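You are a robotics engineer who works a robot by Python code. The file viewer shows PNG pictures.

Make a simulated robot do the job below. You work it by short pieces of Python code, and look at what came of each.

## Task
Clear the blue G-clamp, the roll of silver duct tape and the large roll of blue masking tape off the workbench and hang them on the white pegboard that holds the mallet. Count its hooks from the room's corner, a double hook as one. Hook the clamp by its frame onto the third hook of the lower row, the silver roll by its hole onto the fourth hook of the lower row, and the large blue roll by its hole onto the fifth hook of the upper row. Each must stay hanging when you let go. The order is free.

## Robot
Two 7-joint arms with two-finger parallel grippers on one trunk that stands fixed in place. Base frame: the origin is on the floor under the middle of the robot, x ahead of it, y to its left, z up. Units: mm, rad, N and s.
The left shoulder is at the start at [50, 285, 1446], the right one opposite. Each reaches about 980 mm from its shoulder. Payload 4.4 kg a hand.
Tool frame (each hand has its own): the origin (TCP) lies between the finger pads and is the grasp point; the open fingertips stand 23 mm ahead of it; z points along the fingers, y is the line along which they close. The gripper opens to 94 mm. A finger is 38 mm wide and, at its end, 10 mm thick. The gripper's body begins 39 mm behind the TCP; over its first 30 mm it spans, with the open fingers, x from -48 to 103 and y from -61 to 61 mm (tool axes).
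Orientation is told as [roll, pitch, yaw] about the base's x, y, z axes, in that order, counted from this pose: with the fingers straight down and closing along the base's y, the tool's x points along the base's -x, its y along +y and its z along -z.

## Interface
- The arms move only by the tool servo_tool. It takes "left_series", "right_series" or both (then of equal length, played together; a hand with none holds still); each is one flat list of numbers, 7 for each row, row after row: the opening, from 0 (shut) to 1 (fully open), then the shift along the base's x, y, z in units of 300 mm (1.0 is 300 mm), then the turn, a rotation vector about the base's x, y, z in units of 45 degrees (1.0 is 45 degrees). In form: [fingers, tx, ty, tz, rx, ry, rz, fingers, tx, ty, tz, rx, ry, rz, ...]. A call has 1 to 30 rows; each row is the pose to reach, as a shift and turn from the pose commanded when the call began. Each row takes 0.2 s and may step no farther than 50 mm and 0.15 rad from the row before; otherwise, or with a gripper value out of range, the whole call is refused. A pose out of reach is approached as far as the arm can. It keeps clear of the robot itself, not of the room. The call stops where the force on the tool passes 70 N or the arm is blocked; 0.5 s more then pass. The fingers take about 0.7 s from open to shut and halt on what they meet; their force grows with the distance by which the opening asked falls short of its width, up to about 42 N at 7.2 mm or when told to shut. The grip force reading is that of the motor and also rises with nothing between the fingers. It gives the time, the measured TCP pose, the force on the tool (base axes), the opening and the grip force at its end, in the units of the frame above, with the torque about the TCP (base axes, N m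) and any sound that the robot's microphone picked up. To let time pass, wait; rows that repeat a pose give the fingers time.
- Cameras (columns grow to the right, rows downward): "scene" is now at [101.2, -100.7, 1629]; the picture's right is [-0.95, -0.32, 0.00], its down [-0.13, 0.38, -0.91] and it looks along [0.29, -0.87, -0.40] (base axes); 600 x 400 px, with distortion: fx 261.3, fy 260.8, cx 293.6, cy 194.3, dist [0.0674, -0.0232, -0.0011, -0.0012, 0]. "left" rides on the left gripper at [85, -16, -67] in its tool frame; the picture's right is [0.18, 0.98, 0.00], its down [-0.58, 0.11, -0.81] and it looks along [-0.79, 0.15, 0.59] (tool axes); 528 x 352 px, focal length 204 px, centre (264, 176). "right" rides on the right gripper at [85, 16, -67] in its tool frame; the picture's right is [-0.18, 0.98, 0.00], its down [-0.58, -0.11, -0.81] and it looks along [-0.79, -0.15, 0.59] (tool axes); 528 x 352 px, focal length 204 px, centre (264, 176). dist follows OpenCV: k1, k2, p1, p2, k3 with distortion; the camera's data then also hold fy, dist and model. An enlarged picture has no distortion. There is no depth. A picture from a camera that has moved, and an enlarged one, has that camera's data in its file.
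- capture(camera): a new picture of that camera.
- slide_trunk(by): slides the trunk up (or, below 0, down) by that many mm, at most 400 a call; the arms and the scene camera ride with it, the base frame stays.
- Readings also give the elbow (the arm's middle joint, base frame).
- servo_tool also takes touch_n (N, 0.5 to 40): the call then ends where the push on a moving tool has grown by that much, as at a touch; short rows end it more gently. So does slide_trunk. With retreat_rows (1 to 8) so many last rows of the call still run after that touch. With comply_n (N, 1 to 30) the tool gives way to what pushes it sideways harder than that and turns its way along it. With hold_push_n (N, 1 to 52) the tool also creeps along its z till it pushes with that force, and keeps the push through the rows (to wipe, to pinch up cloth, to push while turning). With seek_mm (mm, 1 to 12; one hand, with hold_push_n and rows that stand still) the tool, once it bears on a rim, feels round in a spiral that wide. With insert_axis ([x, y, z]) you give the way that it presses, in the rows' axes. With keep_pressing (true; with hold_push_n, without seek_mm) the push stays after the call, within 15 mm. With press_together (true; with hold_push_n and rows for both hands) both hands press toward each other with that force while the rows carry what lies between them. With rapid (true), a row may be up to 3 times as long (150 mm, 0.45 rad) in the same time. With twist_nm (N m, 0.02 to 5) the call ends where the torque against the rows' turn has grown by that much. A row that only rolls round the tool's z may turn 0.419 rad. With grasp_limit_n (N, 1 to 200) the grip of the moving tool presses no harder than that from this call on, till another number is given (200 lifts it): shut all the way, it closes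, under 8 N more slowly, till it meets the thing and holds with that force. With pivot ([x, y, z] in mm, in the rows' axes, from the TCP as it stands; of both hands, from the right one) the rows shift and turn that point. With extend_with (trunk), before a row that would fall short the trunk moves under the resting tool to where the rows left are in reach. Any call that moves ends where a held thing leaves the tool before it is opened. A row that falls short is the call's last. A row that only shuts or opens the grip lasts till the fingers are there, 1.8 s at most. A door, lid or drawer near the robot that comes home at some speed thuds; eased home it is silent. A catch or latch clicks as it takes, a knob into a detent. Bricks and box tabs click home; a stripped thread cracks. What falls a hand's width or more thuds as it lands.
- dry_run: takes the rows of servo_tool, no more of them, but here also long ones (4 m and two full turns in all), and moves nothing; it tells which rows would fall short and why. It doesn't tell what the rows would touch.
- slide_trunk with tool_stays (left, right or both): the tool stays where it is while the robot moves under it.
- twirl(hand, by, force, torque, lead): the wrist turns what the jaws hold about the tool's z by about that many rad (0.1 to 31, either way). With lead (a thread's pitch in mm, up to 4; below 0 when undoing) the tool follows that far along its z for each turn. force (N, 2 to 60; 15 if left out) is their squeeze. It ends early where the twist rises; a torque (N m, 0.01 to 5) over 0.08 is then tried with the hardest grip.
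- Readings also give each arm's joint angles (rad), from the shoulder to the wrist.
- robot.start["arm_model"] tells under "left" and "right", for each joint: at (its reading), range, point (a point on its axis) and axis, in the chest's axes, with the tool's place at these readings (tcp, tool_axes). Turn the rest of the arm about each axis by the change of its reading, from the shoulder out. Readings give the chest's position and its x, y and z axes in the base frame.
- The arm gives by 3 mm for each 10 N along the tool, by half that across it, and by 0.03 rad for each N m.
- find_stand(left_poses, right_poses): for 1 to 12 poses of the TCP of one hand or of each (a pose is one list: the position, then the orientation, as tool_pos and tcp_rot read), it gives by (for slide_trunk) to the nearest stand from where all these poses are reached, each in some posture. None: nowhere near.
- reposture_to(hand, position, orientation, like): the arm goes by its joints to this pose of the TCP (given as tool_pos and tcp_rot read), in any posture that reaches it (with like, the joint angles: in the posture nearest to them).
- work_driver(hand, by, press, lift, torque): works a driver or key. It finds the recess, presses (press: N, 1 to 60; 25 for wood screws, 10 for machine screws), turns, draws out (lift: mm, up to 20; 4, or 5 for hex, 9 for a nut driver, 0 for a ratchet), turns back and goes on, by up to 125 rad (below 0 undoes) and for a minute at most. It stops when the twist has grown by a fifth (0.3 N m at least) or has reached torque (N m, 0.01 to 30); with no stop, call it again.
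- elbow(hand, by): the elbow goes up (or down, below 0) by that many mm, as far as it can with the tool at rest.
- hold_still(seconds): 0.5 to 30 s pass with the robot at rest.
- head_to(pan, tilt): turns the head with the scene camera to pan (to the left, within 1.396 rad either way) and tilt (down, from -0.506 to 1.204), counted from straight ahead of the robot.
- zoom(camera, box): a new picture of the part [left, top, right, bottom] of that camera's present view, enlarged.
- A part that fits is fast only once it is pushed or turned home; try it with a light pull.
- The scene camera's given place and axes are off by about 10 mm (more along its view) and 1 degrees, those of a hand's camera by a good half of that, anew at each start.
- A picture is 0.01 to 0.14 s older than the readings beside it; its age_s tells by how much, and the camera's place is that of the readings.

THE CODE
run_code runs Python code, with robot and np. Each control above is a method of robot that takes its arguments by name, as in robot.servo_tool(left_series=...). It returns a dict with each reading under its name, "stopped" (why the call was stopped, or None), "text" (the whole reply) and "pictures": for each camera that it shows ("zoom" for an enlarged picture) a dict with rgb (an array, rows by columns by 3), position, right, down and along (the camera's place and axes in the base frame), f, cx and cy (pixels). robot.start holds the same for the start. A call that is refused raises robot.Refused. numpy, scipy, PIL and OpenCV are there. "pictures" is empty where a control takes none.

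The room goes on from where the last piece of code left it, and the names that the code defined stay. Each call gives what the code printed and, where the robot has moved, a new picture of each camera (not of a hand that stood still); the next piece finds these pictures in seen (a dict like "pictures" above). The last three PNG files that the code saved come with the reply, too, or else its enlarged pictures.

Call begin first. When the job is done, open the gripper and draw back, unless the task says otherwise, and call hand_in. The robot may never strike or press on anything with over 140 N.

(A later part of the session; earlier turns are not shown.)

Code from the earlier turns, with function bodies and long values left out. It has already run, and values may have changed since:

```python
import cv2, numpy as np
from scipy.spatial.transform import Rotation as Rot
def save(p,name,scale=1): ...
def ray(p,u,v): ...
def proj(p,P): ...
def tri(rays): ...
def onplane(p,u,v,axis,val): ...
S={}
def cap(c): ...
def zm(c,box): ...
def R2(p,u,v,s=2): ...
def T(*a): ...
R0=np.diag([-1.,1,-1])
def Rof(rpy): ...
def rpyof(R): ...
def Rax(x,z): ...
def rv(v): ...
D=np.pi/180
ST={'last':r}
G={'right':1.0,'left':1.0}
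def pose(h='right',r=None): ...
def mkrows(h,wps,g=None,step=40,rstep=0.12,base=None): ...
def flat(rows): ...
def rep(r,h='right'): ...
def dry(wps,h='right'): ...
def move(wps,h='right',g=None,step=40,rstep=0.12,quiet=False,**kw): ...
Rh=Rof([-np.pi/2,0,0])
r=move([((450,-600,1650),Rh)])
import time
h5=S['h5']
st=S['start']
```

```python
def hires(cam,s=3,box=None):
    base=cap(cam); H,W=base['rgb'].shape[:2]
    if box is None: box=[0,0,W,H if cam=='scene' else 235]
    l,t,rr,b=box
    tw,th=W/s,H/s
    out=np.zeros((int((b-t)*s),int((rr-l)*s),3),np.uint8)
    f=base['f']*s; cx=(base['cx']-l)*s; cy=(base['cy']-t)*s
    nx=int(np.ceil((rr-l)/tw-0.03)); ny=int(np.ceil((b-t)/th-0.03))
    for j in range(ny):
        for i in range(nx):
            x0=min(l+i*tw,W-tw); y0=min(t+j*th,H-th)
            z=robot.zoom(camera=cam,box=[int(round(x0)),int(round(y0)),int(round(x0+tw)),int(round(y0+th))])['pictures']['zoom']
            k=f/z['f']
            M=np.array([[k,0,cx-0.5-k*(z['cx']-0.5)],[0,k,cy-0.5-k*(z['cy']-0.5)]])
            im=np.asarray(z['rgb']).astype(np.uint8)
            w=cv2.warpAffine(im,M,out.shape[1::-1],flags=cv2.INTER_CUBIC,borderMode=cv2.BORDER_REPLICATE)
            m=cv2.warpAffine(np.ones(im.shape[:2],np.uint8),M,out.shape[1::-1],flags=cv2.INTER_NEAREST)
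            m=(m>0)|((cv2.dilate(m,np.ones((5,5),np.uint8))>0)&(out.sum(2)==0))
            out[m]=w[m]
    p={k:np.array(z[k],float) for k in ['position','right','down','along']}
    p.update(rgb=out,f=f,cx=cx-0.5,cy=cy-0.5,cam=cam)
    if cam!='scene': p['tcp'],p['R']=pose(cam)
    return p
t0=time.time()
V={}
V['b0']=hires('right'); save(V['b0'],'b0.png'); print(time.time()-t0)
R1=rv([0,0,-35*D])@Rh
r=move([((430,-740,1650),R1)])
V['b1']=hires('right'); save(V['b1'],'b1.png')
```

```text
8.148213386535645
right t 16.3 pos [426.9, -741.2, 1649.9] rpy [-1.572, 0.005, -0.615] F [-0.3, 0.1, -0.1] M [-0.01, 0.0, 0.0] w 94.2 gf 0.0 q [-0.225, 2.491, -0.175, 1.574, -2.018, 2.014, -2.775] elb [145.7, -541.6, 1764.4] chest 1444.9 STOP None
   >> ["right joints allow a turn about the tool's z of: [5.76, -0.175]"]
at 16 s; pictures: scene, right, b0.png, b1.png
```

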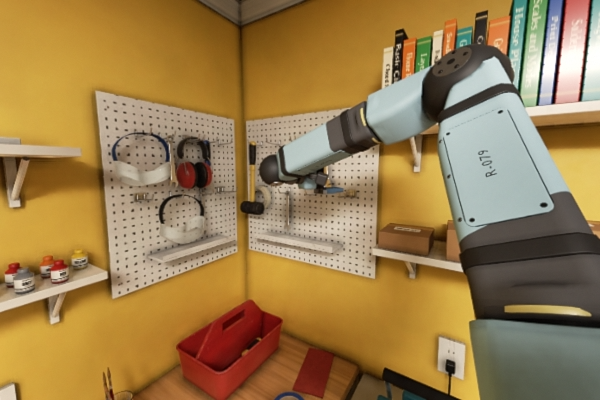

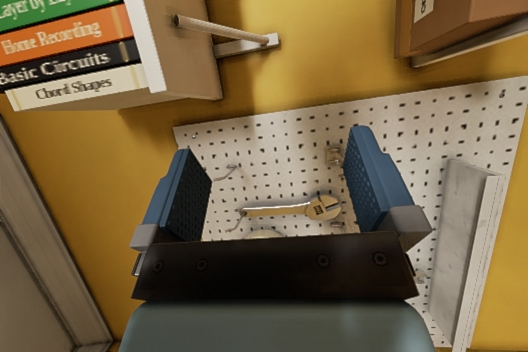

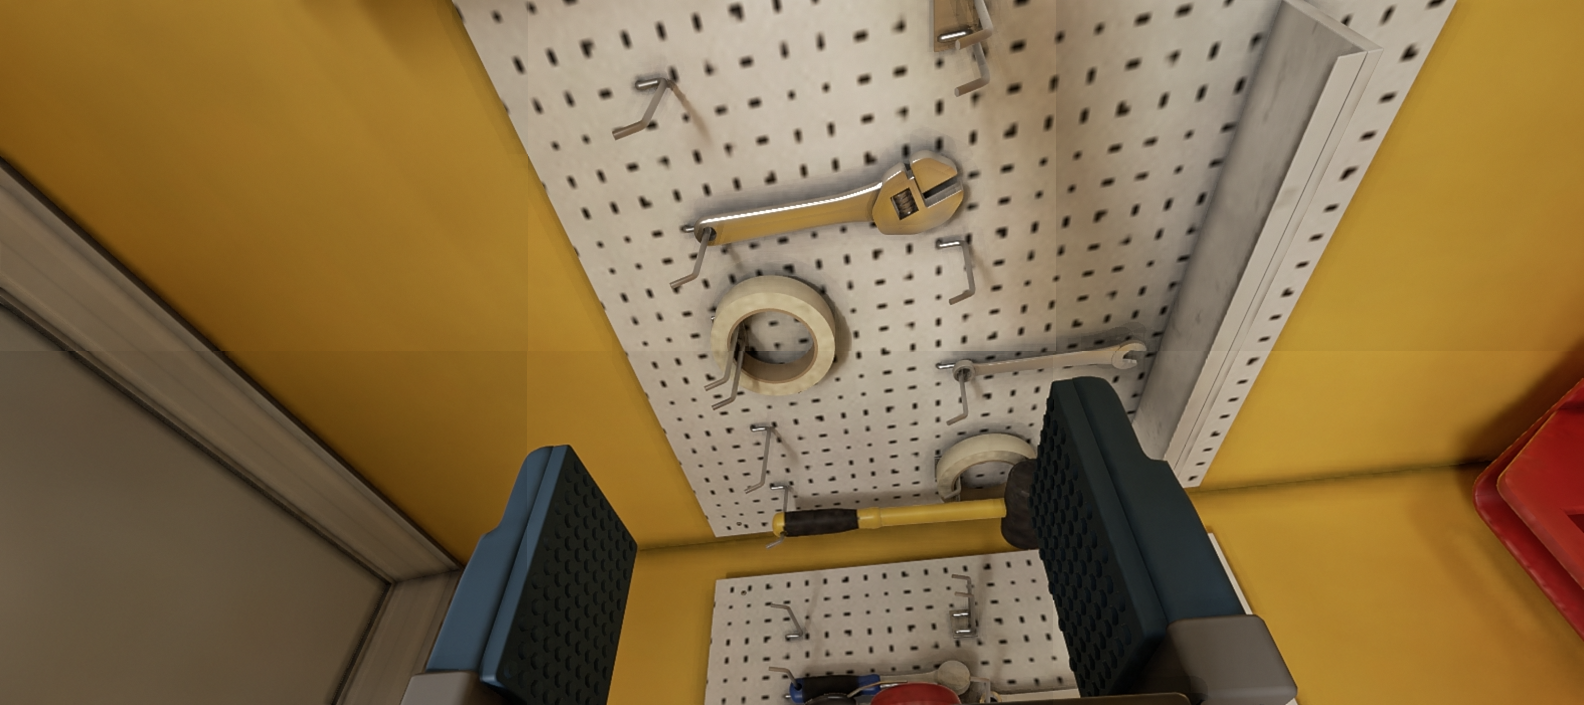

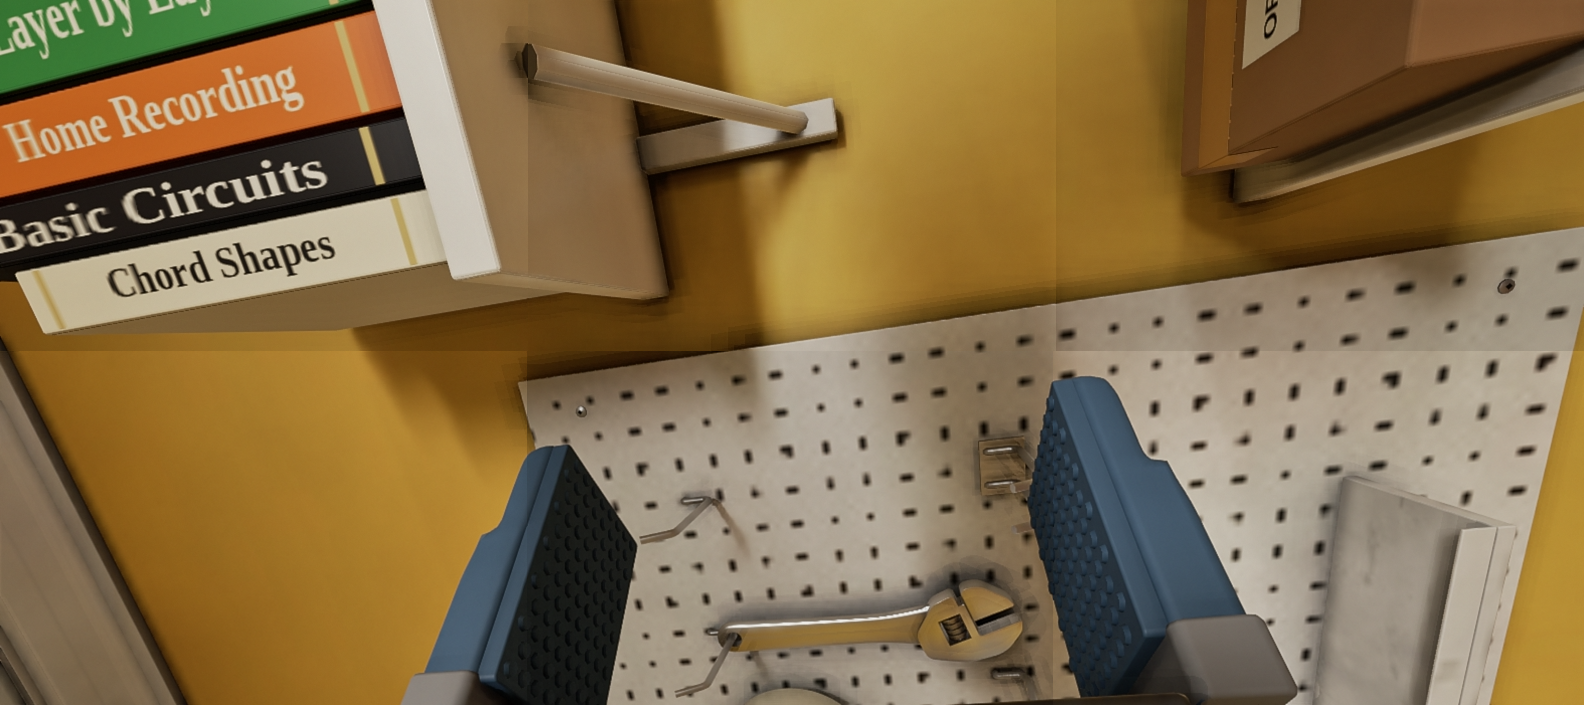

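```python
r=move([((430,-760,1620),rv([0,0,-5*D])@Rh)])
V['b2']=hires('right'); save(V['b2'],'b2.png')
r=move([((520,-740,1540),Rax([0,0,-1],[0,-1,-0.25]))])
V['b3']=hires('right'); save(V['b3'],'b3.png')
r=move([((640,-760,1640),Rax([1,0,0],[0.2,-1,0]))])
V['b4']=hires('right'); save(V['b4'],'b4.png')
```

```text
right t 17.7 pos [430.8, -756.9, 1620.8] rpy [-1.575, -0.001, -0.089] F [0.4, 0.1, 0.6] M [0.01, -0.03, 0.01] w 94.2 gf 0.0 q [-0.005, 2.419, -0.29, 1.829, -2.313, 1.614, -2.752] elb [69.2, -567.4, 1757.0] chest 1445.9 STOP None
   >> ["right joints allow a turn about the tool's z of: [6.283, -0.349]"]
right t 21.0 pos [522.7, -742.2, 1538.7] rpy [0.004, -1.333, -1.57] F [0.1, 0.9, 0.0] M [0.01, 0.0, -0.02] w 94.2 gf 0.0 q [-0.295, 2.101, 0.183, 1.693, -2.375, 1.712, -1.332] elb [129.4, -643.8, 1645.9] chest 1444.6 STOP None
   >> ["right joints allow a turn about the tool's z of: [4.712, -1.92]"]
right t 24.3 pos [640.2, -762.0, 1641.3] rpy [1.568, 0.003, -2.942] F [-0.4, 0.3, 0.5] M [-0.01, 0.02, 0.03] w 94.2 gf 0.2 q [-0.613, 2.18, 0.552, 1.33, -2.63, 1.466, 0.024] elb [208.2, -623.0, 1642.6] chest 1446.2 STOP None
   >> ["right joints allow a turn about the tool's z of: [3.142, -3.316]"]
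at 24 s; pictures: scene, right, b2.png, b3.png, b4.png
```

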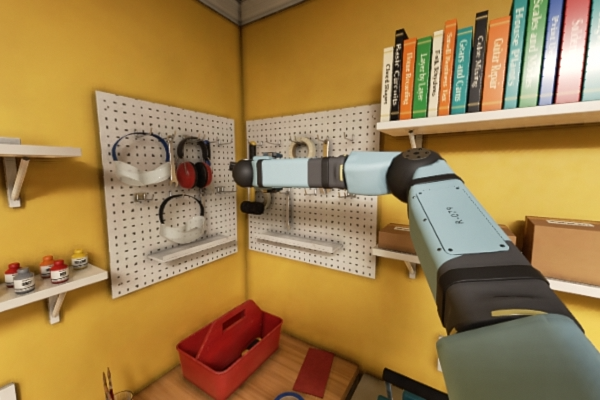

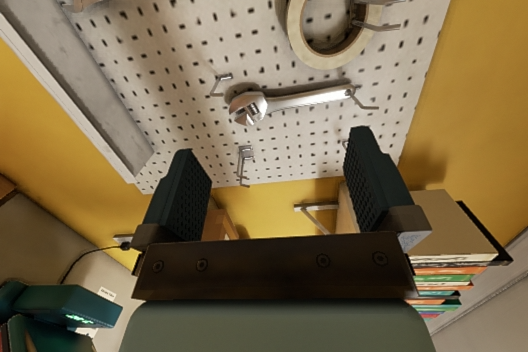

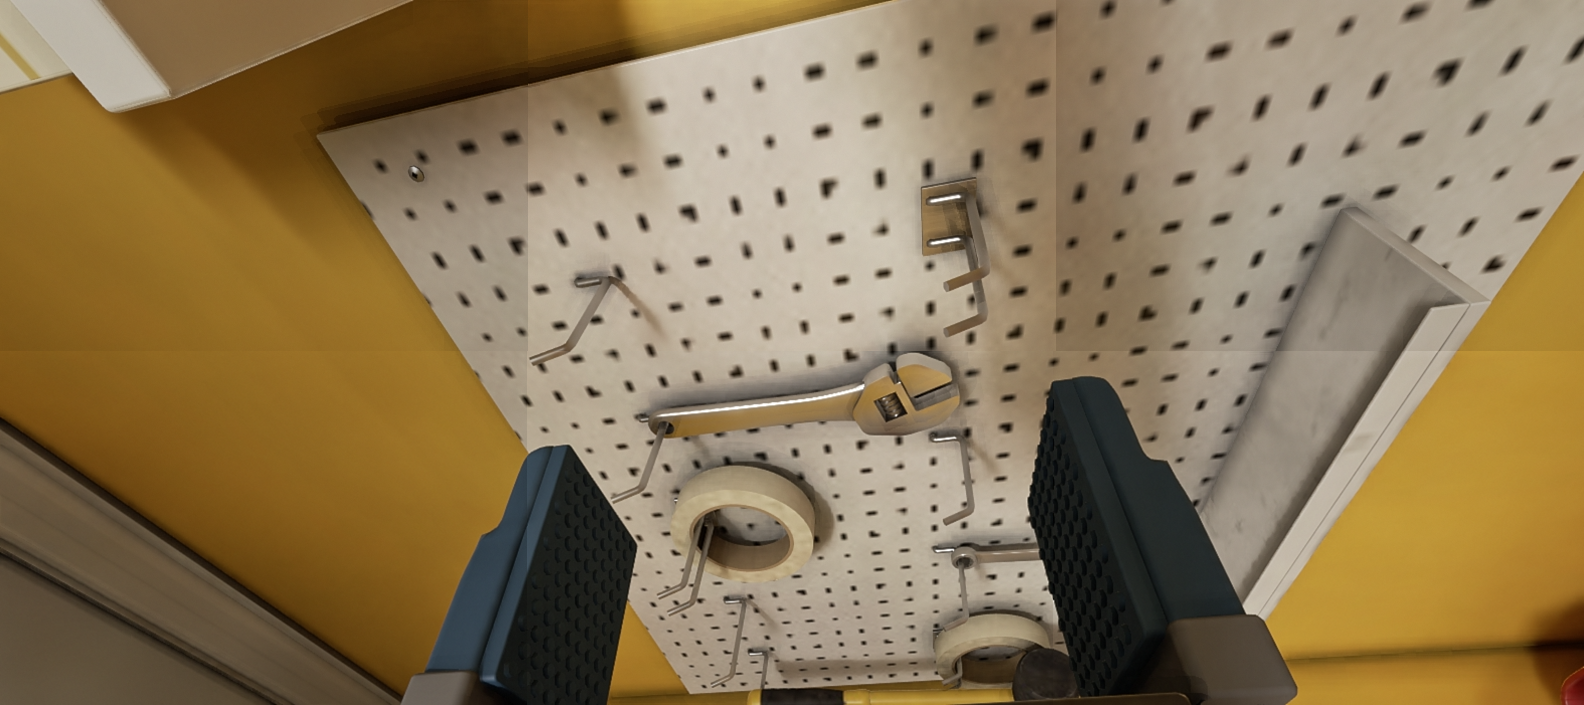

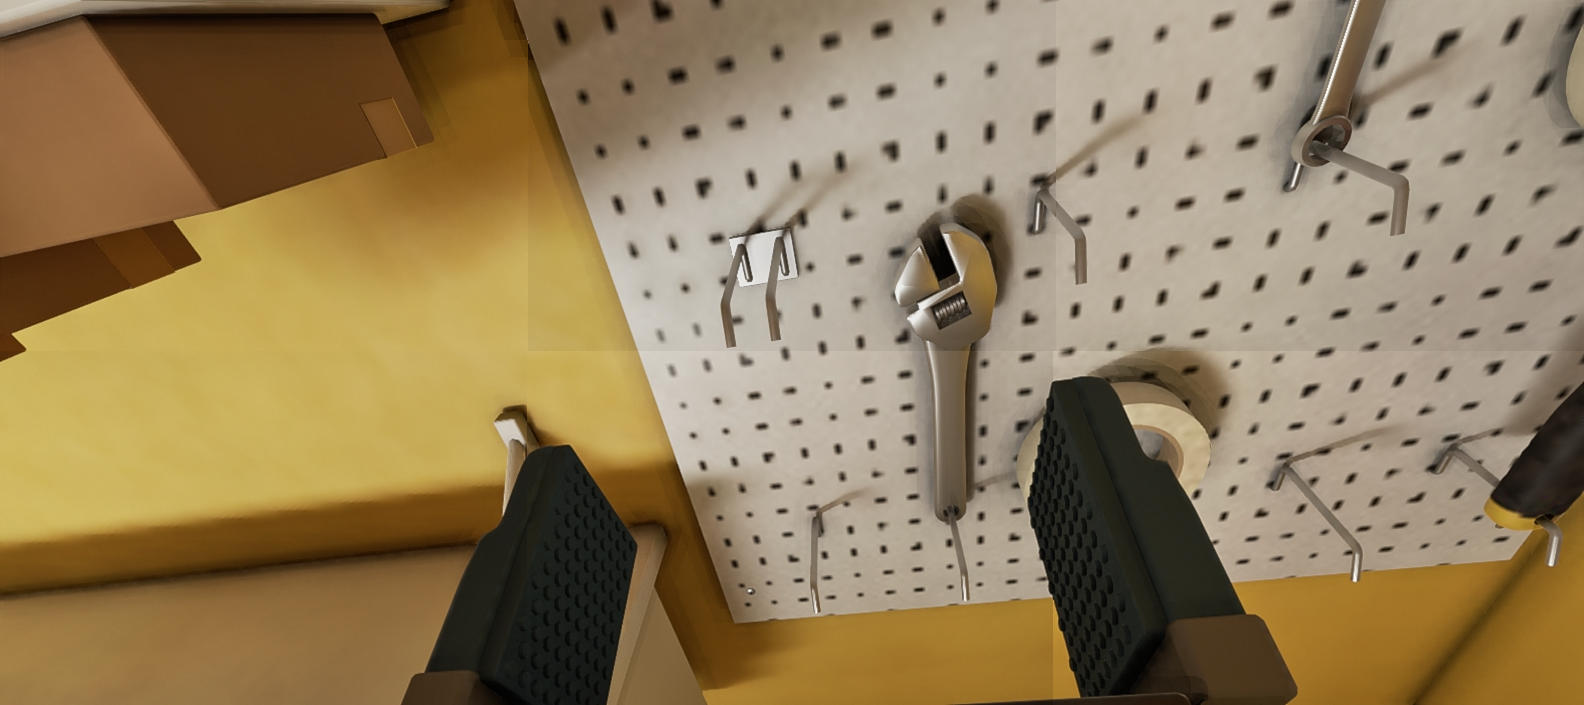

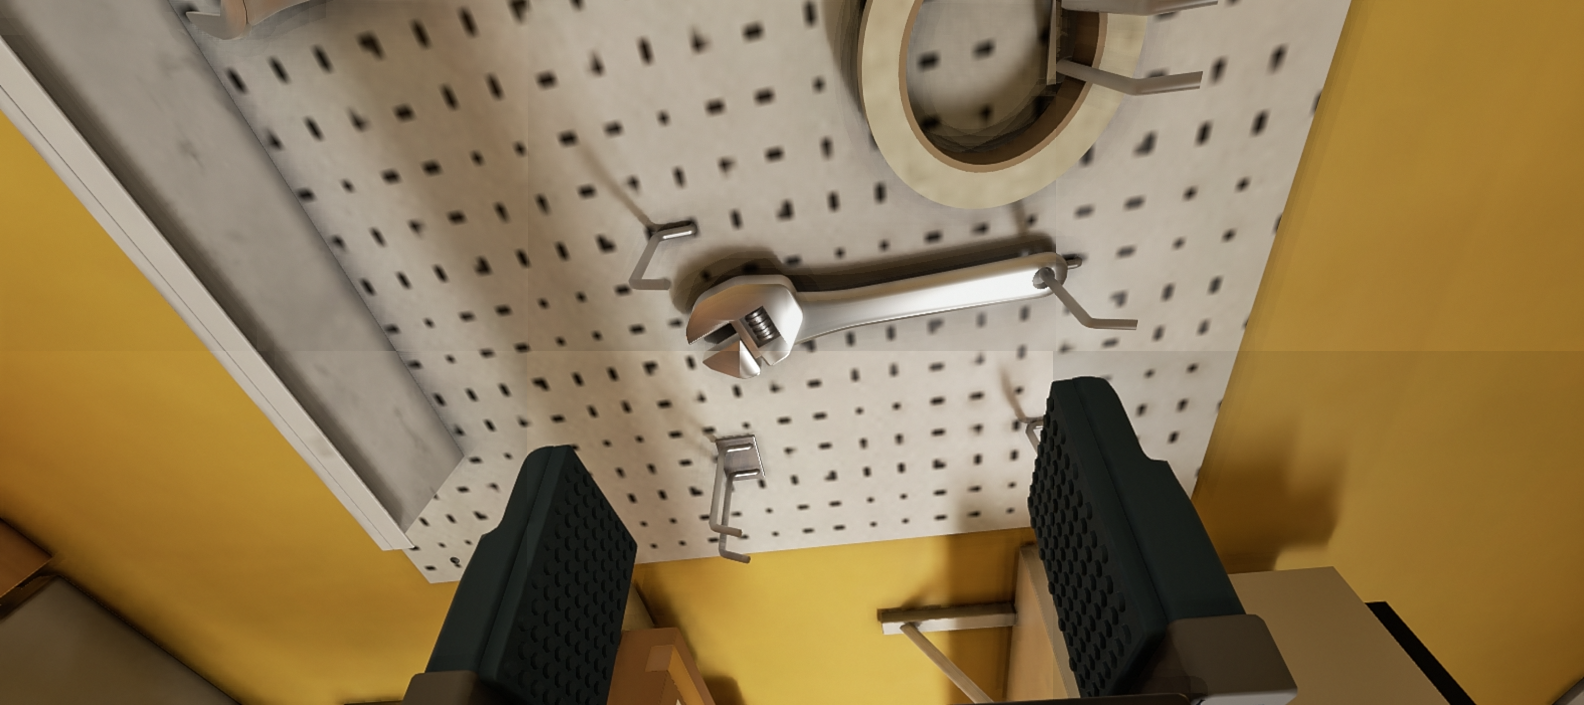

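```python
r=move([((570,-760,1680),Rax([0,0,1],[0,-1,0.15]))])
V['b5']=hires('right'); save(V['b5'],'b5.png')
```

```text
right t 27.4 pos [567.8, -756.9, 1680.7] rpy [-3.126, 1.423, -1.553] F [-0.1, 0.6, 0.8] M [0.0, 0.01, -0.01] w 94.2 gf 0.1 q [-0.375, 2.278, 0.216, 1.45, -2.601, 1.635, 1.696] elb [169.9, -604.1, 1696.8] chest 1446.5 STOP None
   >> ["right joints allow a turn about the tool's z of: [1.396, -4.887]"]
at 27 s; pictures: scene, right, b5.png
```

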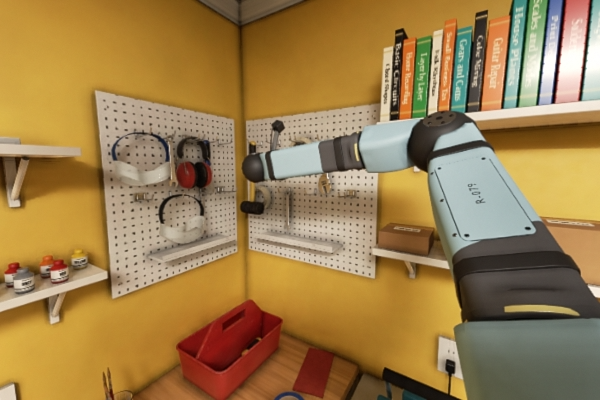

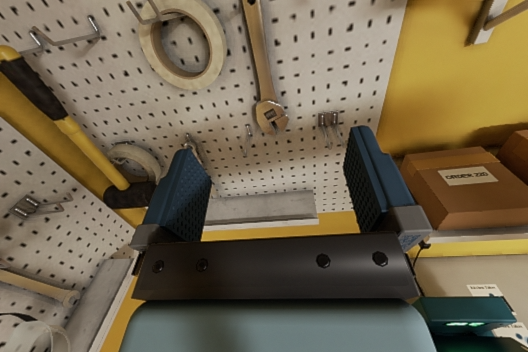

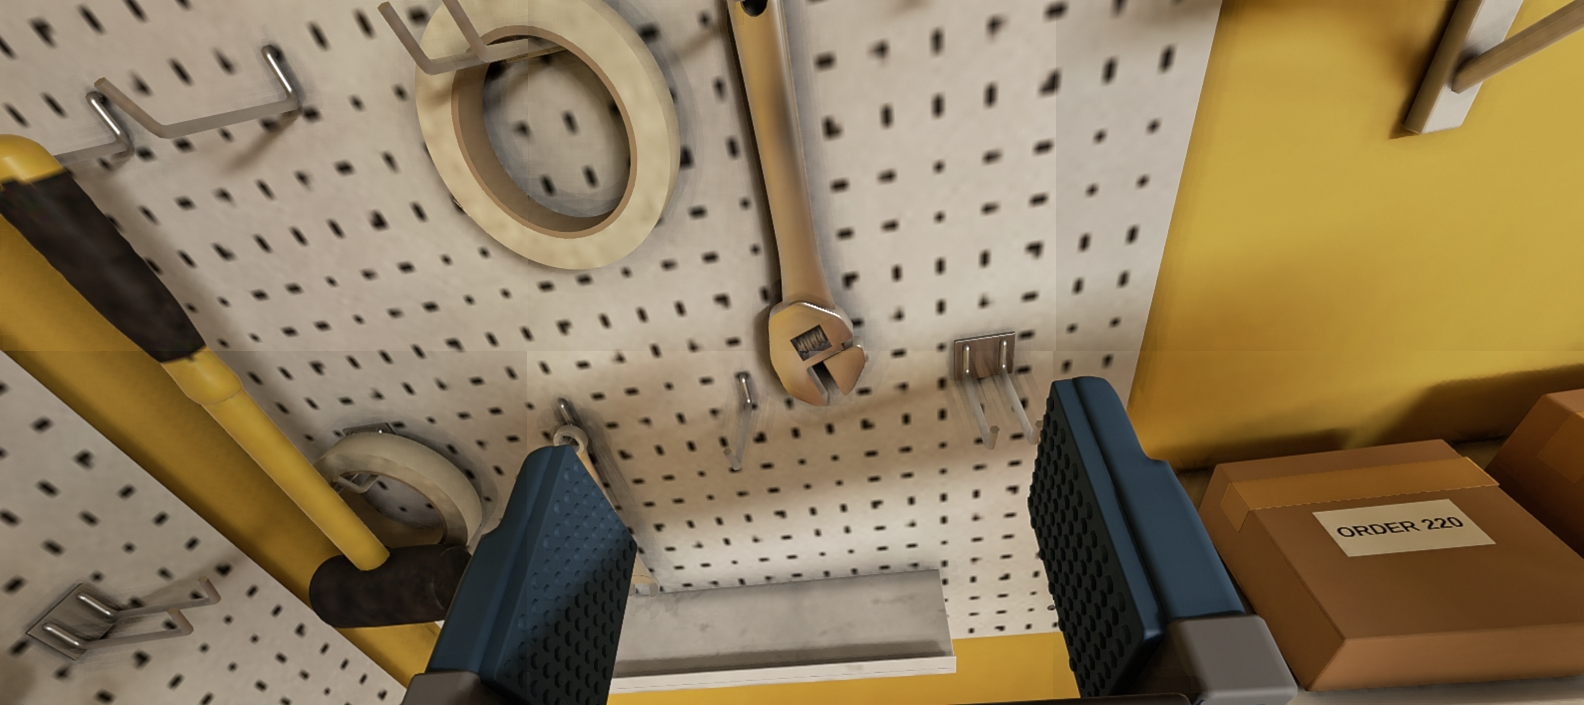

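```python
from scipy.optimize import least_squares
obs={
'U5tip':dict(b0=(615,134),b1=(641,540),b2=(532,362),b3=(817,611)),
'U5bend':dict(b0=(644,124),b1=(675,533),b2=(568,348),b3=(814,580)),
'U5root':dict(b0=(665,83),b1=(713,500),b2=(609,281),b3=(818,514)),
'U4tip':dict(b0=(672,286),b1=(677,694),b2=(613,499),b3=(966,599),b4=(1136,325)),
'U4bend':dict(b0=(695,277),b1=(708,686),b2=(641,488),b3=(963,569),b4=(1089,323)),
'L3tip':dict(b0=(950,301),b2=(945,522),b3=(1081,282),b4=(668,285)),
'L3bend':dict(b0=(972,292),b2=(970,511),b3=(1079,235),b4=(634,284)),
'L3root':dict(b0=(966,242),b2=(962,436),b3=(1043,192),b4=(657,234),b5=(749,404)),
'L4atip':dict(b0=(957,93),b2=(946,332),b3=(775,340),b4=(741,534),b5=(994,428)),
'L4abend':dict(b0=(985,82),b2=(983,317),b3=(770,297),b4=(714,526),b5=(991,445)),
'L4aroot':dict(b2=(968,240),b3=(779,240),b4=(724,450),b5=(968,372)),
'L4btip':dict(b2=(946,287),b3=(731,347),b4=(749,560)),
'L4bbend':dict(b2=(985,271),b3=(726,304),b4=(723,552)),
'L4broot':dict(b2=(968,198),b3=(742,247),b4=(731,476),b5=(1005,368)),
'L2tip':dict(b0=(948,422),b3=(1398,234)),
'screwTR':dict(b1=(581,411),b2=(416,173),b3=(751,591)),
'screwBR':dict(b1=(1506,286),b4=(455,562),b5=(1051,606)),
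'boardTR':dict(b1=(518,382),b2=(317,133),b3=(735,623)),
'trayback':dict(b1=(1348,475),b2=(1345,208),b4=(464,457),b5=(939,570)),
'trayfront':dict(b0=(1338,57),b1=(1461,529),b2=(1433,308)),
'U2tip':dict(b0=(746,491),b2=(712,685),b3=(1355,581),b5=(100,80)),
'U2root':dict(b0=(770,428),b2=(744,600),b3=(1286,467),b5=(292,104)),
'shelfU':dict(b1=(499,272),b2=(170,98),b4=(1333,567)),
}
def corr(p,c):
    # c: rotation (camera axes), translation (camera axes), focal scale
    C=np.stack([p['right'],p['down'],p['along']],1)
    U,_,Vt=np.linalg.svd(C); C=U@Vt
    C2=C@rv(c[:3]); q=dict(p)
    q.update(right=C2[:,0],down=C2[:,1],along=C2[:,2],position=p['position']+C@c[3:6],f=p['f']*(1+(c[6] if len(c)>6 else 0)))
    return q
names=list(obs)
P0=np.array([tri([ray(V[v],*uv) for v,uv in obs[n].items()])[0] for n in names])
def res(x):
    c=x[:7];P=x[7:].reshape(-1,3);out=[]
    W={v:corr(V[v],c) for v in V}
    for n,Pn in zip(names,P):
        for v,uv in obs[n].items(): out+=list(proj(W[v],Pn)-uv)
    return np.r_[out,c[:3]/0.01,c[3:6]/5,c[6]/0.003]
x0=np.r_[np.zeros(7),P0.ravel()]
print('rms0',np.sqrt(np.mean(res(x0)**2)))
s=least_squares(res,x0,loss='soft_l1',f_scale=2,x_scale='jac'); print('rms',np.sqrt(np.mean(s.fun**2)))
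CR=s.x[:7]; print(CR[:3]/D,CR[3:])
HP=dict(zip(names,s.x[7:].reshape(-1,3)))
for n in names: print(n,HP[n].round(1),[ (v,(proj(corr(V[v],CR),HP[n])-uv).round(0).tolist()) for v,uv in obs[n].items()])
```

```text
rms0 12.972575501712896
rms 9.916954034054946
[ 0.413 -0.253 -0.716] [ -3.92   -7.499 -11.537  -0.004]
U5tip [ 485.4 -946.  1774.9] [('b0', [-1.0, 1.0]), ('b1', [1.0, -1.0]), ('b2', [0.0, -0.0]), ('b3', [0.0, 1.0])]
U5bend [ 486.4 -956.6 1758.3] [('b0', [-1.0, -0.0]), ('b1', [1.0, -1.0]), ('b2', [1.0, -1.0]), ('b3', [2.0, 4.0])]
U5root [  488.  -1029.8  1754.5] [('b0', [0.0, -1.0]), ('b1', [-1.0, 0.0]), ('b2', [1.0, -0.0]), ('b3', [1.0, 1.0])]
U4tip [ 586.4 -944.  1773.2] [('b0', [-0.0, -1.0]), ('b1', [1.0, -1.0]), ('b2', [0.0, 3.0]), ('b3', [-1.0, 1.0]), ('b4', [-0.0, -1.0])]
U4bend [ 586.5 -952.1 1755.9] [('b0', [0.0, -2.0]), ('b1', [0.0, -2.0]), ('b2', [1.0, 2.0]), ('b3', [-0.0, 5.0]), ('b4', [0.0, -1.0])]
L3tip [ 636.6 -945.3 1570. ] [('b0', [1.0, -1.0]), ('b2', [0.0, 1.0]), ('b3', [-3.0, 3.0]), ('b4', [-2.0, -2.0])]
L3bend [ 636.7 -953.  1552.5] [('b0', [1.0, -1.0]), ('b2', [2.0, 0.0]), ('b3', [-1.0, 4.0]), ('b4', [-1.0, -2.0])]
L3root [  637.7 -1024.2  1547.4] [('b0', [-2.0, 0.0]), ('b2', [1.0, 3.0]), ('b3', [-3.0, -0.0]), ('b4', [-1.0, -0.0]), ('b5', [-0.0, -1.0])]
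L4atip [ 495.3 -934.1 1571.3] [('b0', [0.0, -2.0]), ('b2', [2.0, 2.0]), ('b3', [0.0, 2.0]), ('b4', [-1.0, -2.0]), ('b5', [1.0, -2.0])]
L4abend [ 495.4 -942.7 1553.9] [('b0', [1.0, -3.0]), ('b2', [1.0, 1.0]), ('b3', [-0.0, 3.0]), ('b4', [-1.0, -1.0]), ('b5', [-1.0, -2.0])]
L4aroot [  494.9 -1022.9  1548.8] [('b2', [-0.0, -1.0]), ('b3', [-1.0, 1.0]), ('b4', [-1.0, -0.0]), ('b5', [-1.0, 1.0])]
L4btip [ 473.1 -934.6 1571.6] [('b2', [1.0, -0.0]), ('b3', [-0.0, 2.0]), ('b4', [-0.0, -1.0])]
L4bbend [ 473.5 -943.9 1553.9] [('b2', [1.0, -0.0]), ('b3', [-1.0, 2.0]), ('b4', [-0.0, -2.0])]
L4broot [  473.  -1021.9  1549.1] [('b2', [1.0, -0.0]), ('b3', [-1.0, 2.0]), ('b4', [0.0, -1.0]), ('b5', [-2.0, 0.0])]
L2tip [ 766.1 -946.1 1569.3] [('b0', [-0.0, 1.0]), ('b3', [-0.0, -0.0])]
screwTR [  415.7 -1031.8  1834.6] [('b1', [1.0, -0.0]), ('b2', [-0.0, -0.0]), ('b3', [1.0, 0.0])]
screwBR [  415.4 -1024.5  1293.3] [('b1', [0.0, 0.0]), ('b4', [1.0, -2.0]), ('b5', [1.0, 1.0])]
boardTR [  390.7 -1033.7  1875.4] [('b1', [1.0, -0.0]), ('b2', [-1.0, 1.0]), ('b3', [0.0, -1.0])]
trayback [  513.4 -1026.5  1356.9] [('b1', [-0.0, -1.0]), ('b2', [1.0, 2.0]), ('b4', [-0.0, -0.0]), ('b5', [1.0, -1.0])]
trayfront [ 517.2 -936.6 1368. ] [('b0', [0.0, 1.0]), ('b1', [1.0, -1.0]), ('b2', [-1.0, -0.0])]
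U2tip [ 816.8 -934.9 1773.5] [('b0', [-0.0, 1.0]), ('b2', [0.0, 2.0]), ('b3', [-0.0, -1.0]), ('b5', [0.0, -0.0])]
U2root [  818.9 -1024.2  1751.1] [('b0', [-0.0, 1.0]), ('b2', [2.0, 3.0]), ('b3', [1.0, -0.0]), ('b5', [2.0, -3.0])]
shelfU [ 361.5 -996.9 1901.8] [('b1', [-64.0, 73.0]), ('b2', [-0.0, -1.0]), ('b4', [-91.0, -0.0])]
at 27 s; pictures: none, as the robot has not moved
```

```python
obs.pop('shelfU'); names=list(obs)
from scipy import ndimage as ndi
from scipy.spatial import cKDTree
def blobs(p):
    g=cv2.cvtColor(p['rgb'],cv2.COLOR_RGB2GRAY).astype(np.float32)
    bg=cv2.medianBlur(g.astype(np.uint8),41).astype(np.float32)
    d=1-g/np.maximum(bg,1)
    rgbm=cv2.medianBlur(p['rgb'],41).astype(float)
    ok=(rgbm[...,2]>0.65*rgbm[...,0])&(bg>95)
    lab,n=ndi.label(d>0.35); out=[]
    for i,sl in enumerate(ndi.find_objects(lab)):
        m=lab[sl]==i+1; a=m.sum()
        if a<12 or a>500 or max(m.shape)>32: continue
        if sl[0].start<2 or sl[1].start<2 or sl[0].stop>g.shape[0]-2 or sl[1].stop>g.shape[1]-2: continue
        w=(d[sl]-0.3)*m; yy,xx=np.mgrid[sl]
        u,v=(w*xx).sum()/w.sum(),(w*yy).sum()/w.sum()
        if ok[int(v),int(u)] and d[sl][m].max()>0.55: out.append((u,v))
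    return np.array(out)
def backplane(p,uv,n,d0):
    x=(uv[:,0]-p['cx'])/p['f'];y=(uv[:,1]-p['cy'])/p['f']
    d=x[:,None]*p['right']+y[:,None]*p['down']+p['along']
    t=(d0-p['position']@n)/(d@n); return p['position']+t[:,None]*d
B={v:blobs(V[v]) for v in V}
def planeof(pl): n=np.array([pl[1],1,pl[2]]); return n,pl[0]+pl[1]*550+pl[2]*1600
def fit(c,pl,thr,perview=False):
    vs=list(B); W={v:backplane(corr(V[v],c),B[v],*planeof(pl)) for v in vs}
    good={v:(W[v][:,0]>400)&(W[v][:,0]<900)&(W[v][:,2]>1290)&(W[v][:,2]<1865) for v in vs}
    pairs=[]
    for i,a in enumerate(vs):
        for b in vs[i+1:]:
            dd,ii=cKDTree(W[b]).query(W[a]); m=(dd<thr)&good[a]&good[b][ii]
            pairs.append((a,b,np.where(m)[0],ii[m]))
    def rs(x):
        c=x[:7];pl=x[7:10]
        W={v:backplane(corr(V[v],c),B[v],*planeof(pl)) for v in vs}
        return np.concatenate([(W[a][i]-W[b][j])[:,[0,2]].ravel() for a,b,i,j in pairs]+[[c[6]/0.0005]])
    s=least_squares(rs,np.r_[c,pl],loss='soft_l1',f_scale=0.5,x_scale='jac')
    print(thr,len(s.fun)//2,'med',np.median(np.abs(s.fun)).round(2),s.x[:3]/D,s.x[3:7],s.x[7:])
    return s.x[:7],s.x[7:],pairs
c,pl=CR.copy(),np.array([-1028.,0,0])
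for thr in [8,6,4,3,2.5]: c,pl,pairs=fit(c,pl,thr)
W={v:backplane(corr(V[v],c),B[v],*planeof(pl)) for v in B}
for a,b,i,j in pairs: print(a,b,len(i),np.median(W[a][i]-W[b][j],0).round(2),np.std(W[a][i]-W[b][j],0).round(2))
import matplotlib; matplotlib.use('Agg'); import matplotlib.pyplot as plt
plt.figure(figsize=(10,10))
for v in W: plt.plot(W[v][:,0],W[v][:,2],'.',ms=3,label=v)
plt.xlim(1000,370);plt.ylim(1250,1900);plt.legend();plt.savefig('pl.png')
```

```text
8 1960 med 0.93 [ 0.149 -0.095 -0.826] [ -4.329 -11.913 -11.225  -0.006] [-1033.599     0.005     0.004]
6 1937 med 0.91 [ 0.155 -0.078 -0.823] [ -4.466 -11.887 -11.11   -0.006] [-1033.632     0.005     0.004]
4 1924 med 0.91 [ 0.156 -0.08  -0.823] [ -4.448 -11.883 -11.155  -0.006] [-1033.655     0.005     0.004]
3 1857 med 0.88 [ 0.127 -0.059 -0.842] [ -4.575 -11.936 -11.184  -0.006] [-1033.393     0.005     0.004]
2.5 1720 med 0.81 [ 0.09  -0.036 -0.872] [ -4.69  -12.087 -11.364  -0.007] [-1033.266     0.006     0.005]
b0 b1 71 [ 0.32 -0.   -0.28] [0.85 0.01 1.18]
b0 b2 183 [ 1.04 -0.   -0.21] [0.51 0.   0.29]
b0 b3 165 [-0.91  0.    0.89] [0.41 0.   0.85]
b0 b4 125 [ 0.95 -0.01  0.15] [0.83 0.   0.65]
b0 b5 122 [ 0.09 -0.01  0.94] [0.7  0.   0.54]
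b1 b2 94 [ 0.57 -0.    0.15] [0.66 0.   0.86]
b1 b3 85 [-1.28  0.    1.39] [0.51 0.   0.31]
b1 b4 88 [ 0.66 -0.   -0.1 ] [0.72 0.01 0.54]
b1 b5 83 [ 0.54 -0.01  0.66] [0.36 0.   0.35]
b2 b3 136 [-1.57  0.    0.92] [0.38 0.   0.48]
b2 b4 132 [-0.   -0.    0.19] [0.91 0.   0.59]
b2 b5 121 [-0.42 -0.    1.1 ] [0.57 0.   0.33]
b3 b4 75 [ 1.74 -0.   -1.36] [0.34 0.   0.18]
b3 b5 125 [ 1.34 -0.01 -0.12] [0.67 0.   0.54]
b4 b5 115 [-0.41 -0.    0.95] [0.65 0.   0.49]
Traceback (most recent call last):
  File "code14", line 45, in <module>
    import matplotlib; matplotlib.use('Agg'); import matplotlib.pyplot as plt
    ^^^^^^^^^^^^^^^^^
ModuleNotFoundError: No module named 'matplotlib'
at 27 s; pictures: none, as the robot has not moved
```

```python
p=V['b3']
for cc in [np.zeros(7),CR,c]:
    q=corr(p,cc)
    print('cam in tool',p['R'].T@(q['position']-p['tcp']))
    print([proj(q,p['tcp']+p['R']@np.array(t)).round(0).tolist() for t in [(19,-47.1,23),(-19,-47.1,23),(19,47.1,23),(-19,47.1,23)]])
for v in V: 
    p=V[v]; print(v,p['R'].T@(p['position']-p['tcp']),p['R'].T@p['along'],p['R'].T@p['right'],p['f'],p['cx'],p['cy'])
Wa=W['b2']; Wa=Wa[(Wa[:,0]>400)&(Wa[:,0]<700)&(Wa[:,2]>1400)&(Wa[:,2]<1850)]
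for ax in (0,2):
    ps=np.arange(23,28,0.01); sc=[abs(np.exp(2j*np.pi*Wa[:,ax]/k).mean()) for k in ps]; print(ps[np.argmax(sc)],max(sc))
save(V['b3']['rgb'][350:700,400:1320],'f.png',1.6)
```

```text
cam in tool [ 85.667  16.635 -66.823]
[[524.0, 386.0], [609.0, 508.0], [1047.0, 304.0], [1021.0, 458.0]]
cam in tool [ 99.891  15.307 -67.606]
[[573.0, 437.0], [641.0, 541.0], [1045.0, 376.0], [1021.0, 503.0]]
cam in tool [102.565  15.02  -63.805]
[[574.0, 455.0], [642.0, 555.0], [1047.0, 398.0], [1022.0, 520.0]]
b0 [ 83.777  15.04  -68.242] [-0.793 -0.146  0.591] [-0.182  0.983 -0.001] 612.5999999999999 791.5 527.5
b1 [ 83.933  14.137 -68.499] [-0.791 -0.15   0.593] [-0.187  0.982 -0.002] 612.5999999999999 791.5 527.5
b2 [ 84.262  16.145 -64.335] [-0.793 -0.15   0.591] [-0.185  0.983  0.001] 612.5999999999999 791.5 527.5
b3 [ 85.667  16.635 -66.823] [-0.792 -0.148  0.592] [-0.184  0.983  0.001] 612.5999999999999 791.5 527.5
b4 [ 84.551  16.756 -68.247] [-0.792 -0.15   0.592] [-0.185  0.983  0.003] 612.5999999999999 791.5 527.5
b5 [ 83.408  15.447 -66.986] [-0.792 -0.15   0.591] [-0.186  0.983 -0.   ] 612.5999999999999 791.5 527.5
25.74000000000043 0.9196637803634461
25.700000000000422 0.959521729251963
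at 27 s; pictures: f.png
```

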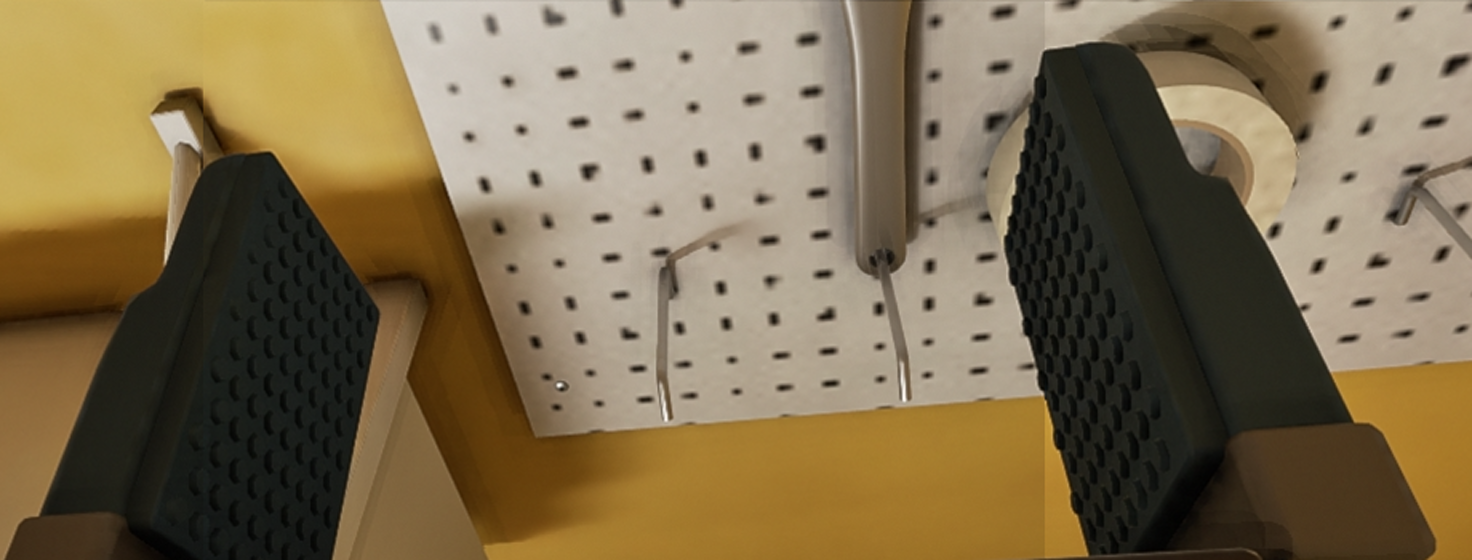

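```python
vs=list(B)
camT=np.array([85,16,-67.]); 
def nomcam(tcp,R,f=612.6,cx=791.5,cy=527.5):
    al=np.array([-0.7922,-0.1488,0.5918]);ri=np.array([-0.1848,0.9828,0.0]);dn=np.cross(al,ri)
    return dict(position=tcp+R@camT,right=R@ri,down=R@dn,along=R@al,f=f,cx=cx,cy=cy)
pn=nomcam(np.zeros(3),np.eye(3))
fin3=np.array([(19,-47.1,23),(-19,-47.1,23),(19,47.1,23),(-19,47.1,23)]);fin2=np.array([(570,447),(637,545),(1052,381),(1029,500)])
P0=np.array([HP[n] for n in names])
def rs(x,wf=0.5):
    c=x[:7];pl=x[7:10];pv=x[10:46].reshape(6,6);P=x[46:].reshape(-1,3)
    C={v:corr(corr(V[v],c),pv[i]) for i,v in enumerate(vs)}
    W={v:backplane(C[v],B[v],*planeof(pl)) for v in vs}
    o=[(W[a][i]-W[b][j])[:,[0,2]].ravel()/1.0 for a,b,i,j in pairs]
    o+=[(proj(C[v],Pn)-uv)/1.5 for n,Pn in zip(names,P) for v,uv in obs[n].items()]
    o+=[(proj(corr(pn,c),fin3)-fin2).ravel()*wf/2,pv[:,:3].ravel()/0.002,pv[:,3:].ravel()/0.5,[c[6]/0.001],pl[1:]/0.002]
    return np.concatenate(o)
s=least_squares(rs,np.r_[c,pl,np.zeros(36),P0.ravel()],loss='soft_l1',x_scale='jac')
x=s.x; print(x[:3]/D,x[3:7],x[7:10]); print(x[10:46].reshape(6,6)*[1/D,1/D,1/D,1,1,1]); print(np.median(abs(s.fun)))
CR=x[:7].copy(); HP=dict(zip(names,x[46:].reshape(-1,3)))
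print(corr(pn,CR)['position'],proj(corr(pn,CR),fin3)-fin2)
for n in names: print(n,HP[n].round(1))
Wa=backplane(corr(corr(V['b2'],CR),x[22:28]),B['b2'],*planeof(x[7:10])); Wa=Wa[(Wa[:,0]>400)&(Wa[:,0]<700)&(Wa[:,2]>1400)&(Wa[:,2]<1850)]
for ax in (0,2):
    ps=np.arange(23,28,0.01); sc=[abs(np.exp(2j*np.pi*Wa[:,ax]/k).mean()) for k in ps]; print(ps[np.argmax(sc)],max(sc))
```

```text
[ 0.242 -0.237 -0.625] [ -3.683  -9.44  -11.482  -0.   ] [-1027.675     0.        0.   ]
[[ 0.044 -0.049  0.047  0.036 -0.631 -0.299]
 [-0.014  0.044 -0.099  1.008  0.075  0.228]
 [-0.093 -0.005  0.04   0.176  0.751 -0.556]
 [ 0.004 -0.076  0.004  0.018  1.289  0.806]
 [ 0.004  0.055  0.019 -0.491 -0.    -0.136]
 [ 0.03   0.038 -0.043 -0.225 -0.981 -0.074]]
0.044963514348978606
[100.267  15.122 -66.185] [[ 1.923 -5.464]
 [ 3.92   0.168]
 [-3.156 -1.449]
 [-4.672  6.705]]
U5tip [ 484.7 -944.2 1772.6]
U5bend [ 485.7 -955.  1756.1]
U5root [  487.3 -1026.6  1752.3]
U4tip [ 586.4 -944.7 1772.7]
U4bend [ 586.5 -952.8 1755.4]
L3tip [ 636.5 -945.1 1570.5]
L3bend [ 636.6 -953.2 1553.1]
L3root [  637.4 -1023.9  1548.5]
L4atip [ 495.5 -934.7 1571.6]
L4abend [ 495.6 -943.2 1554.3]
L4aroot [  495.4 -1022.3  1549.7]
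L4btip [ 473.6 -934.5 1571.7]
L4bbend [ 474.  -943.5 1554.1]
L4broot [  473.7 -1021.3  1549.8]
L2tip [ 763.1 -944.1 1570. ]
screwTR [  416.  -1028.1  1830.7]
screwBR [  415.  -1025.8  1292.8]
boardTR [  391.3 -1030.4  1871. ]
trayback [  513.7 -1026.3  1357.5]
trayfront [ 514.4 -931.  1372.8]
U2tip [ 814.3 -935.  1773.9]
U2root [  815.6 -1022.5  1751. ]
25.340000000000366 0.9787955655672667
25.350000000000367 0.9763923431713153
at 27 s; pictures: none, as the robot has not moved
```

```python
AM=robot.start['arm_model']
def fk(q,h='right',chest=None):
    m=AM[h]; chest=np.array(ST['last']['chest position']) if chest is None else chest
    Rr=np.eye(3);t=np.zeros(3);pts=[]
    for i in range(7):
        a=np.array(m['axis'][i]);pt=np.array(m['point'][i]);Ri=rv(a/np.linalg.norm(a)*(q[i]-m['at'][i]))
        pts.append(Rr@pt+t+chest)
        t=Rr@(pt-Ri@pt)+t;Rr=Rr@Ri
    return Rr@np.array(m['tcp'])+t+chest,Rr@np.array(m['tool_axes']).T,np.array(pts)
def ik(p,Q,q0,h='right',w=1.0,chest=None):
    rg=np.array(AM[h]['range']);q0=np.clip(q0,rg[:,0]+.02,rg[:,1]-.02)
    def f(q):
        pp,QQ,_=fk(q,h,chest); return np.r_[pp-p,300*Rot.from_matrix(QQ@Q.T).as_rotvec(),w*(q-q0)]
    s=least_squares(f,q0,bounds=(rg[:,0]+.01,rg[:,1]-.01)); return s.x,np.linalg.norm(s.fun[:6])
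print(fk(r['right_joint angles'])[0],r['right_tool_pos'])
for p_,Q in [((500,-650,1550),Rh),((485,-975,1690),Rh),((485,-965,1500),Rh),((570,-680,930),R0),((550,-350,950),R0),((450,-550,1200),R0)]:
    for q0 in [(0.3,1.0,0,1.5,0,0,0),(0,1.5,0.5,1.5,0.5,-1.2,0)]:
        q,e=ik(np.array(p_,float),Q,np.array(q0,float)); print(p_,q.round(2),round(e,1),fk(q)[2][3].round())
Rb=Rax([1,0,0],[0,-1,0]);Rc=Rax([0,0,-1],[0,-1,0])
dry([((550,-680,1600),Rb),((520,-650,1550),Rc),((480,-600,1350),Rof([-0.5,0,0])),((450,-550,1200),R0)])
```

```text
[ 568.052 -758.088 1680.07 ] [567.8, -756.9, 1680.7]
(500, -650, 1550) [ 0.75  0.89 -0.13  1.92 -0.72 -1.92 -0.88] 0.0 [ 246. -610. 1265.]
(500, -650, 1550) [-0.34  2.13  0.26  1.92  0.6  -2.    0.31] 0.0 [ 143. -638. 1654.]
(485, -975, 1690) [ 1.29  1.1  -0.2   1.07 -0.5  -1.21 -0.88] 0.0 [ 243. -656. 1412.]
(485, -975, 1690) [-0.33  1.97  0.39  1.07  0.39 -1.25 -0.22] 0.0 [ 122. -669. 1601.]
(485, -965, 1500) [ 0.55  1.26 -0.04  1.29 -0.32 -1.32 -0.43] 0.0 [ 134. -684. 1347.]
(485, -965, 1500) [-0.38  1.76  0.28  1.29  0.19 -1.35  0.06] 0.0 [  99. -696. 1518.]
(570, -680, 930) [ 0.41  0.7  -0.11  0.98  0.69 -1.44 -0.29] 0.0 [ 196. -553. 1158.]
(570, -680, 930) [ 0.4   0.66 -0.03  0.98  0.62 -1.47 -0.33] 0.0 [ 198. -541. 1148.]
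(550, -350, 950) [ 0.28  0.5  -0.39  1.58  0.56 -1.66  0.35] 0.0 [ 171. -477. 1093.]
(550, -350, 950) [ 0.25  0.43 -0.3   1.58  0.48 -1.7   0.28] 0.0 [ 164. -453. 1078.]
(450, -550, 1200) [ 0.12  1.41 -0.22  1.97  1.38 -1.54  0.43] 0.0 [  78. -698. 1377.]
(450, -550, 1200) [ 0.04  1.15  0.04  1.97  1.21 -1.8   0.36] 0.0 [  77. -669. 1277.]
21 right hand would fall short: row 12, 13, 14, 15, 16, 17, 18, 19, 20, 21 (row 12: joint 6, 7 at its end (1 is at the shoulder); short by 6.0 mm and 2.059 rad; another posture of the arm reaches the last pose; with extend_with the robot looks for a place from which the rows are in reach)
at 27 s; pictures: scene
```

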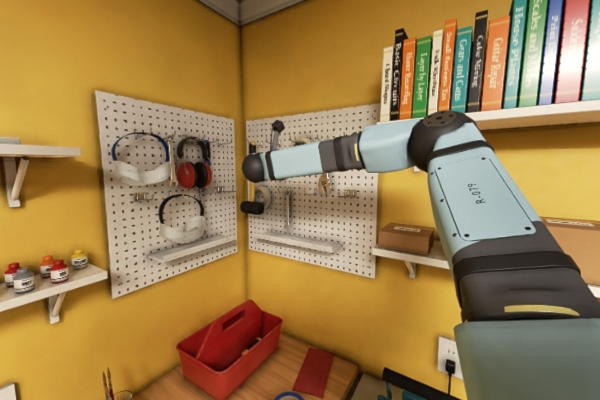

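```python
dry([((540,-660,1620),Rax([1,0,0],[0.3,-1,0]))])
r=move([((540,-660,1620),Rax([1,0,0],[0.3,-1,0]))])
tp=np.array([520,-520,1300.]); Q=Rof([0,-0.3,0])
q,e=ik(tp,Q,np.array([0.3,1.0,-0.1,1.9,1.0,-1.7,0.3])); print(q,e,fk(q)[2][3])
r=robot.reposture_to(hand='right',position=tp.tolist(),orientation=rpyof(Q).tolist(),like=q.tolist()); ST['last']=r; rep(r)
robot.head_to(pan=-0.9,tilt=0.55)
```

```text
6 every row is in reach
right t 30.7 pos [540.1, -661.0, 1619.7] rpy [1.576, -0.004, -2.849] F [0.6, -0.7, 0.3] M [0.04, 0.01, -0.04] w 94.2 gf 0.1 q [-0.164, 2.361, 0.033, 1.852, -2.429, 1.515, 0.33] elb [118.9, -579.0, 1737.9] chest 1446.8 STOP None
   >> ["right joints allow a turn about the tool's z of: [3.142, -3.491]"]
[ 0.383  1.046 -0.031  1.98   1.104 -1.824  0.38 ] 0.000904505784021708 [ 147.167 -647.826 1258.461]
right t 35.8 pos [519.6, -519.4, 1302.0] rpy [-0.005, -0.301, 0.004] F [-0.8, 0.1, 0.6] M [-0.01, -0.02, 0.04] w 94.2 gf 0.0 q [0.51, 1.293, -0.318, 1.981, 1.279, -1.592, 0.476] elb [126.0, -688.4, 1346.4] chest 1443.0 STOP None
at 37 s; pictures: scene, right
```

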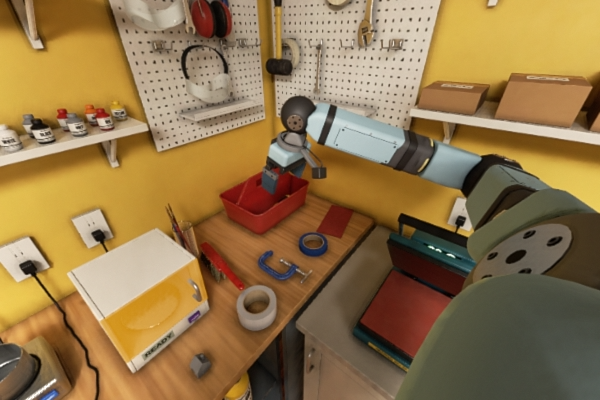

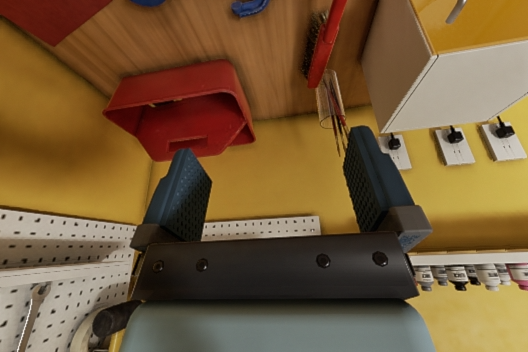

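```python
def settle(t=0.5):
    r=robot.hold_still(seconds=t); ST['last']=r; return r
def view(name,cam='right',s=3,box=None,sv=True):
    settle(); p=hires(cam,s,box)
    if cam=='right': p=corr(p,CR)
    V[name]=p
    if sv: save(p,name+'.png')
    return p
r=move([((500,-560,1130),Rof([0,0.3,0]))]); view('t0')
r=move([((500,-420,1100),Rof([0,0.2,0]))]); view('t1')
r=move([((520,-700,1090),Rof([0,0.2,0]))]); view('t2');
```

```text
right t 38.8 pos [500.7, -562.0, 1129.1] rpy [0.006, 0.302, -0.004] F [0.0, -0.4, 0.2] M [-0.02, 0.0, -0.02] w 94.2 gf 0.1 q [0.553, 1.14, -0.628, 1.623, 1.302, -1.847, 0.314] elb [162.5, -660.7, 1295.3] chest 1444.4 STOP None
   >> ["right joints allow a turn about the tool's z of: [2.618, -3.316]"]
right t 40.5 pos [500.4, -417.9, 1096.3] rpy [-0.005, 0.203, -0.001] F [-0.4, 0.2, 0.0] M [-0.05, 0.01, 0.0] w 94.2 gf 0.0 q [0.534, 0.969, -0.688, 1.82, 1.175, -1.806, 0.604] elb [190.4, -624.7, 1240.0] chest 1444.3 STOP None
   >> ["right joints allow a turn about the tool's z of: [2.443, -3.665]", 'the right forearm leant on something, up to 16 N']
right t 43.1 pos [519.8, -702.5, 1091.6] rpy [0.0, 0.195, 0.0] F [0.0, -0.1, 0.2] M [0.02, 0.01, 0.0] w 94.2 gf 0.1 q [0.545, 1.164, -0.606, 1.285, 1.237, -1.649, -0.045] elb [153.6, -665.1, 1303.6] chest 1446.3 STOP None
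   >> ["right joints allow a turn about the tool's z of: [3.316, -2.967]"]
at 44 s; pictures: scene, right, t0.png, t1.png, t2.png
```

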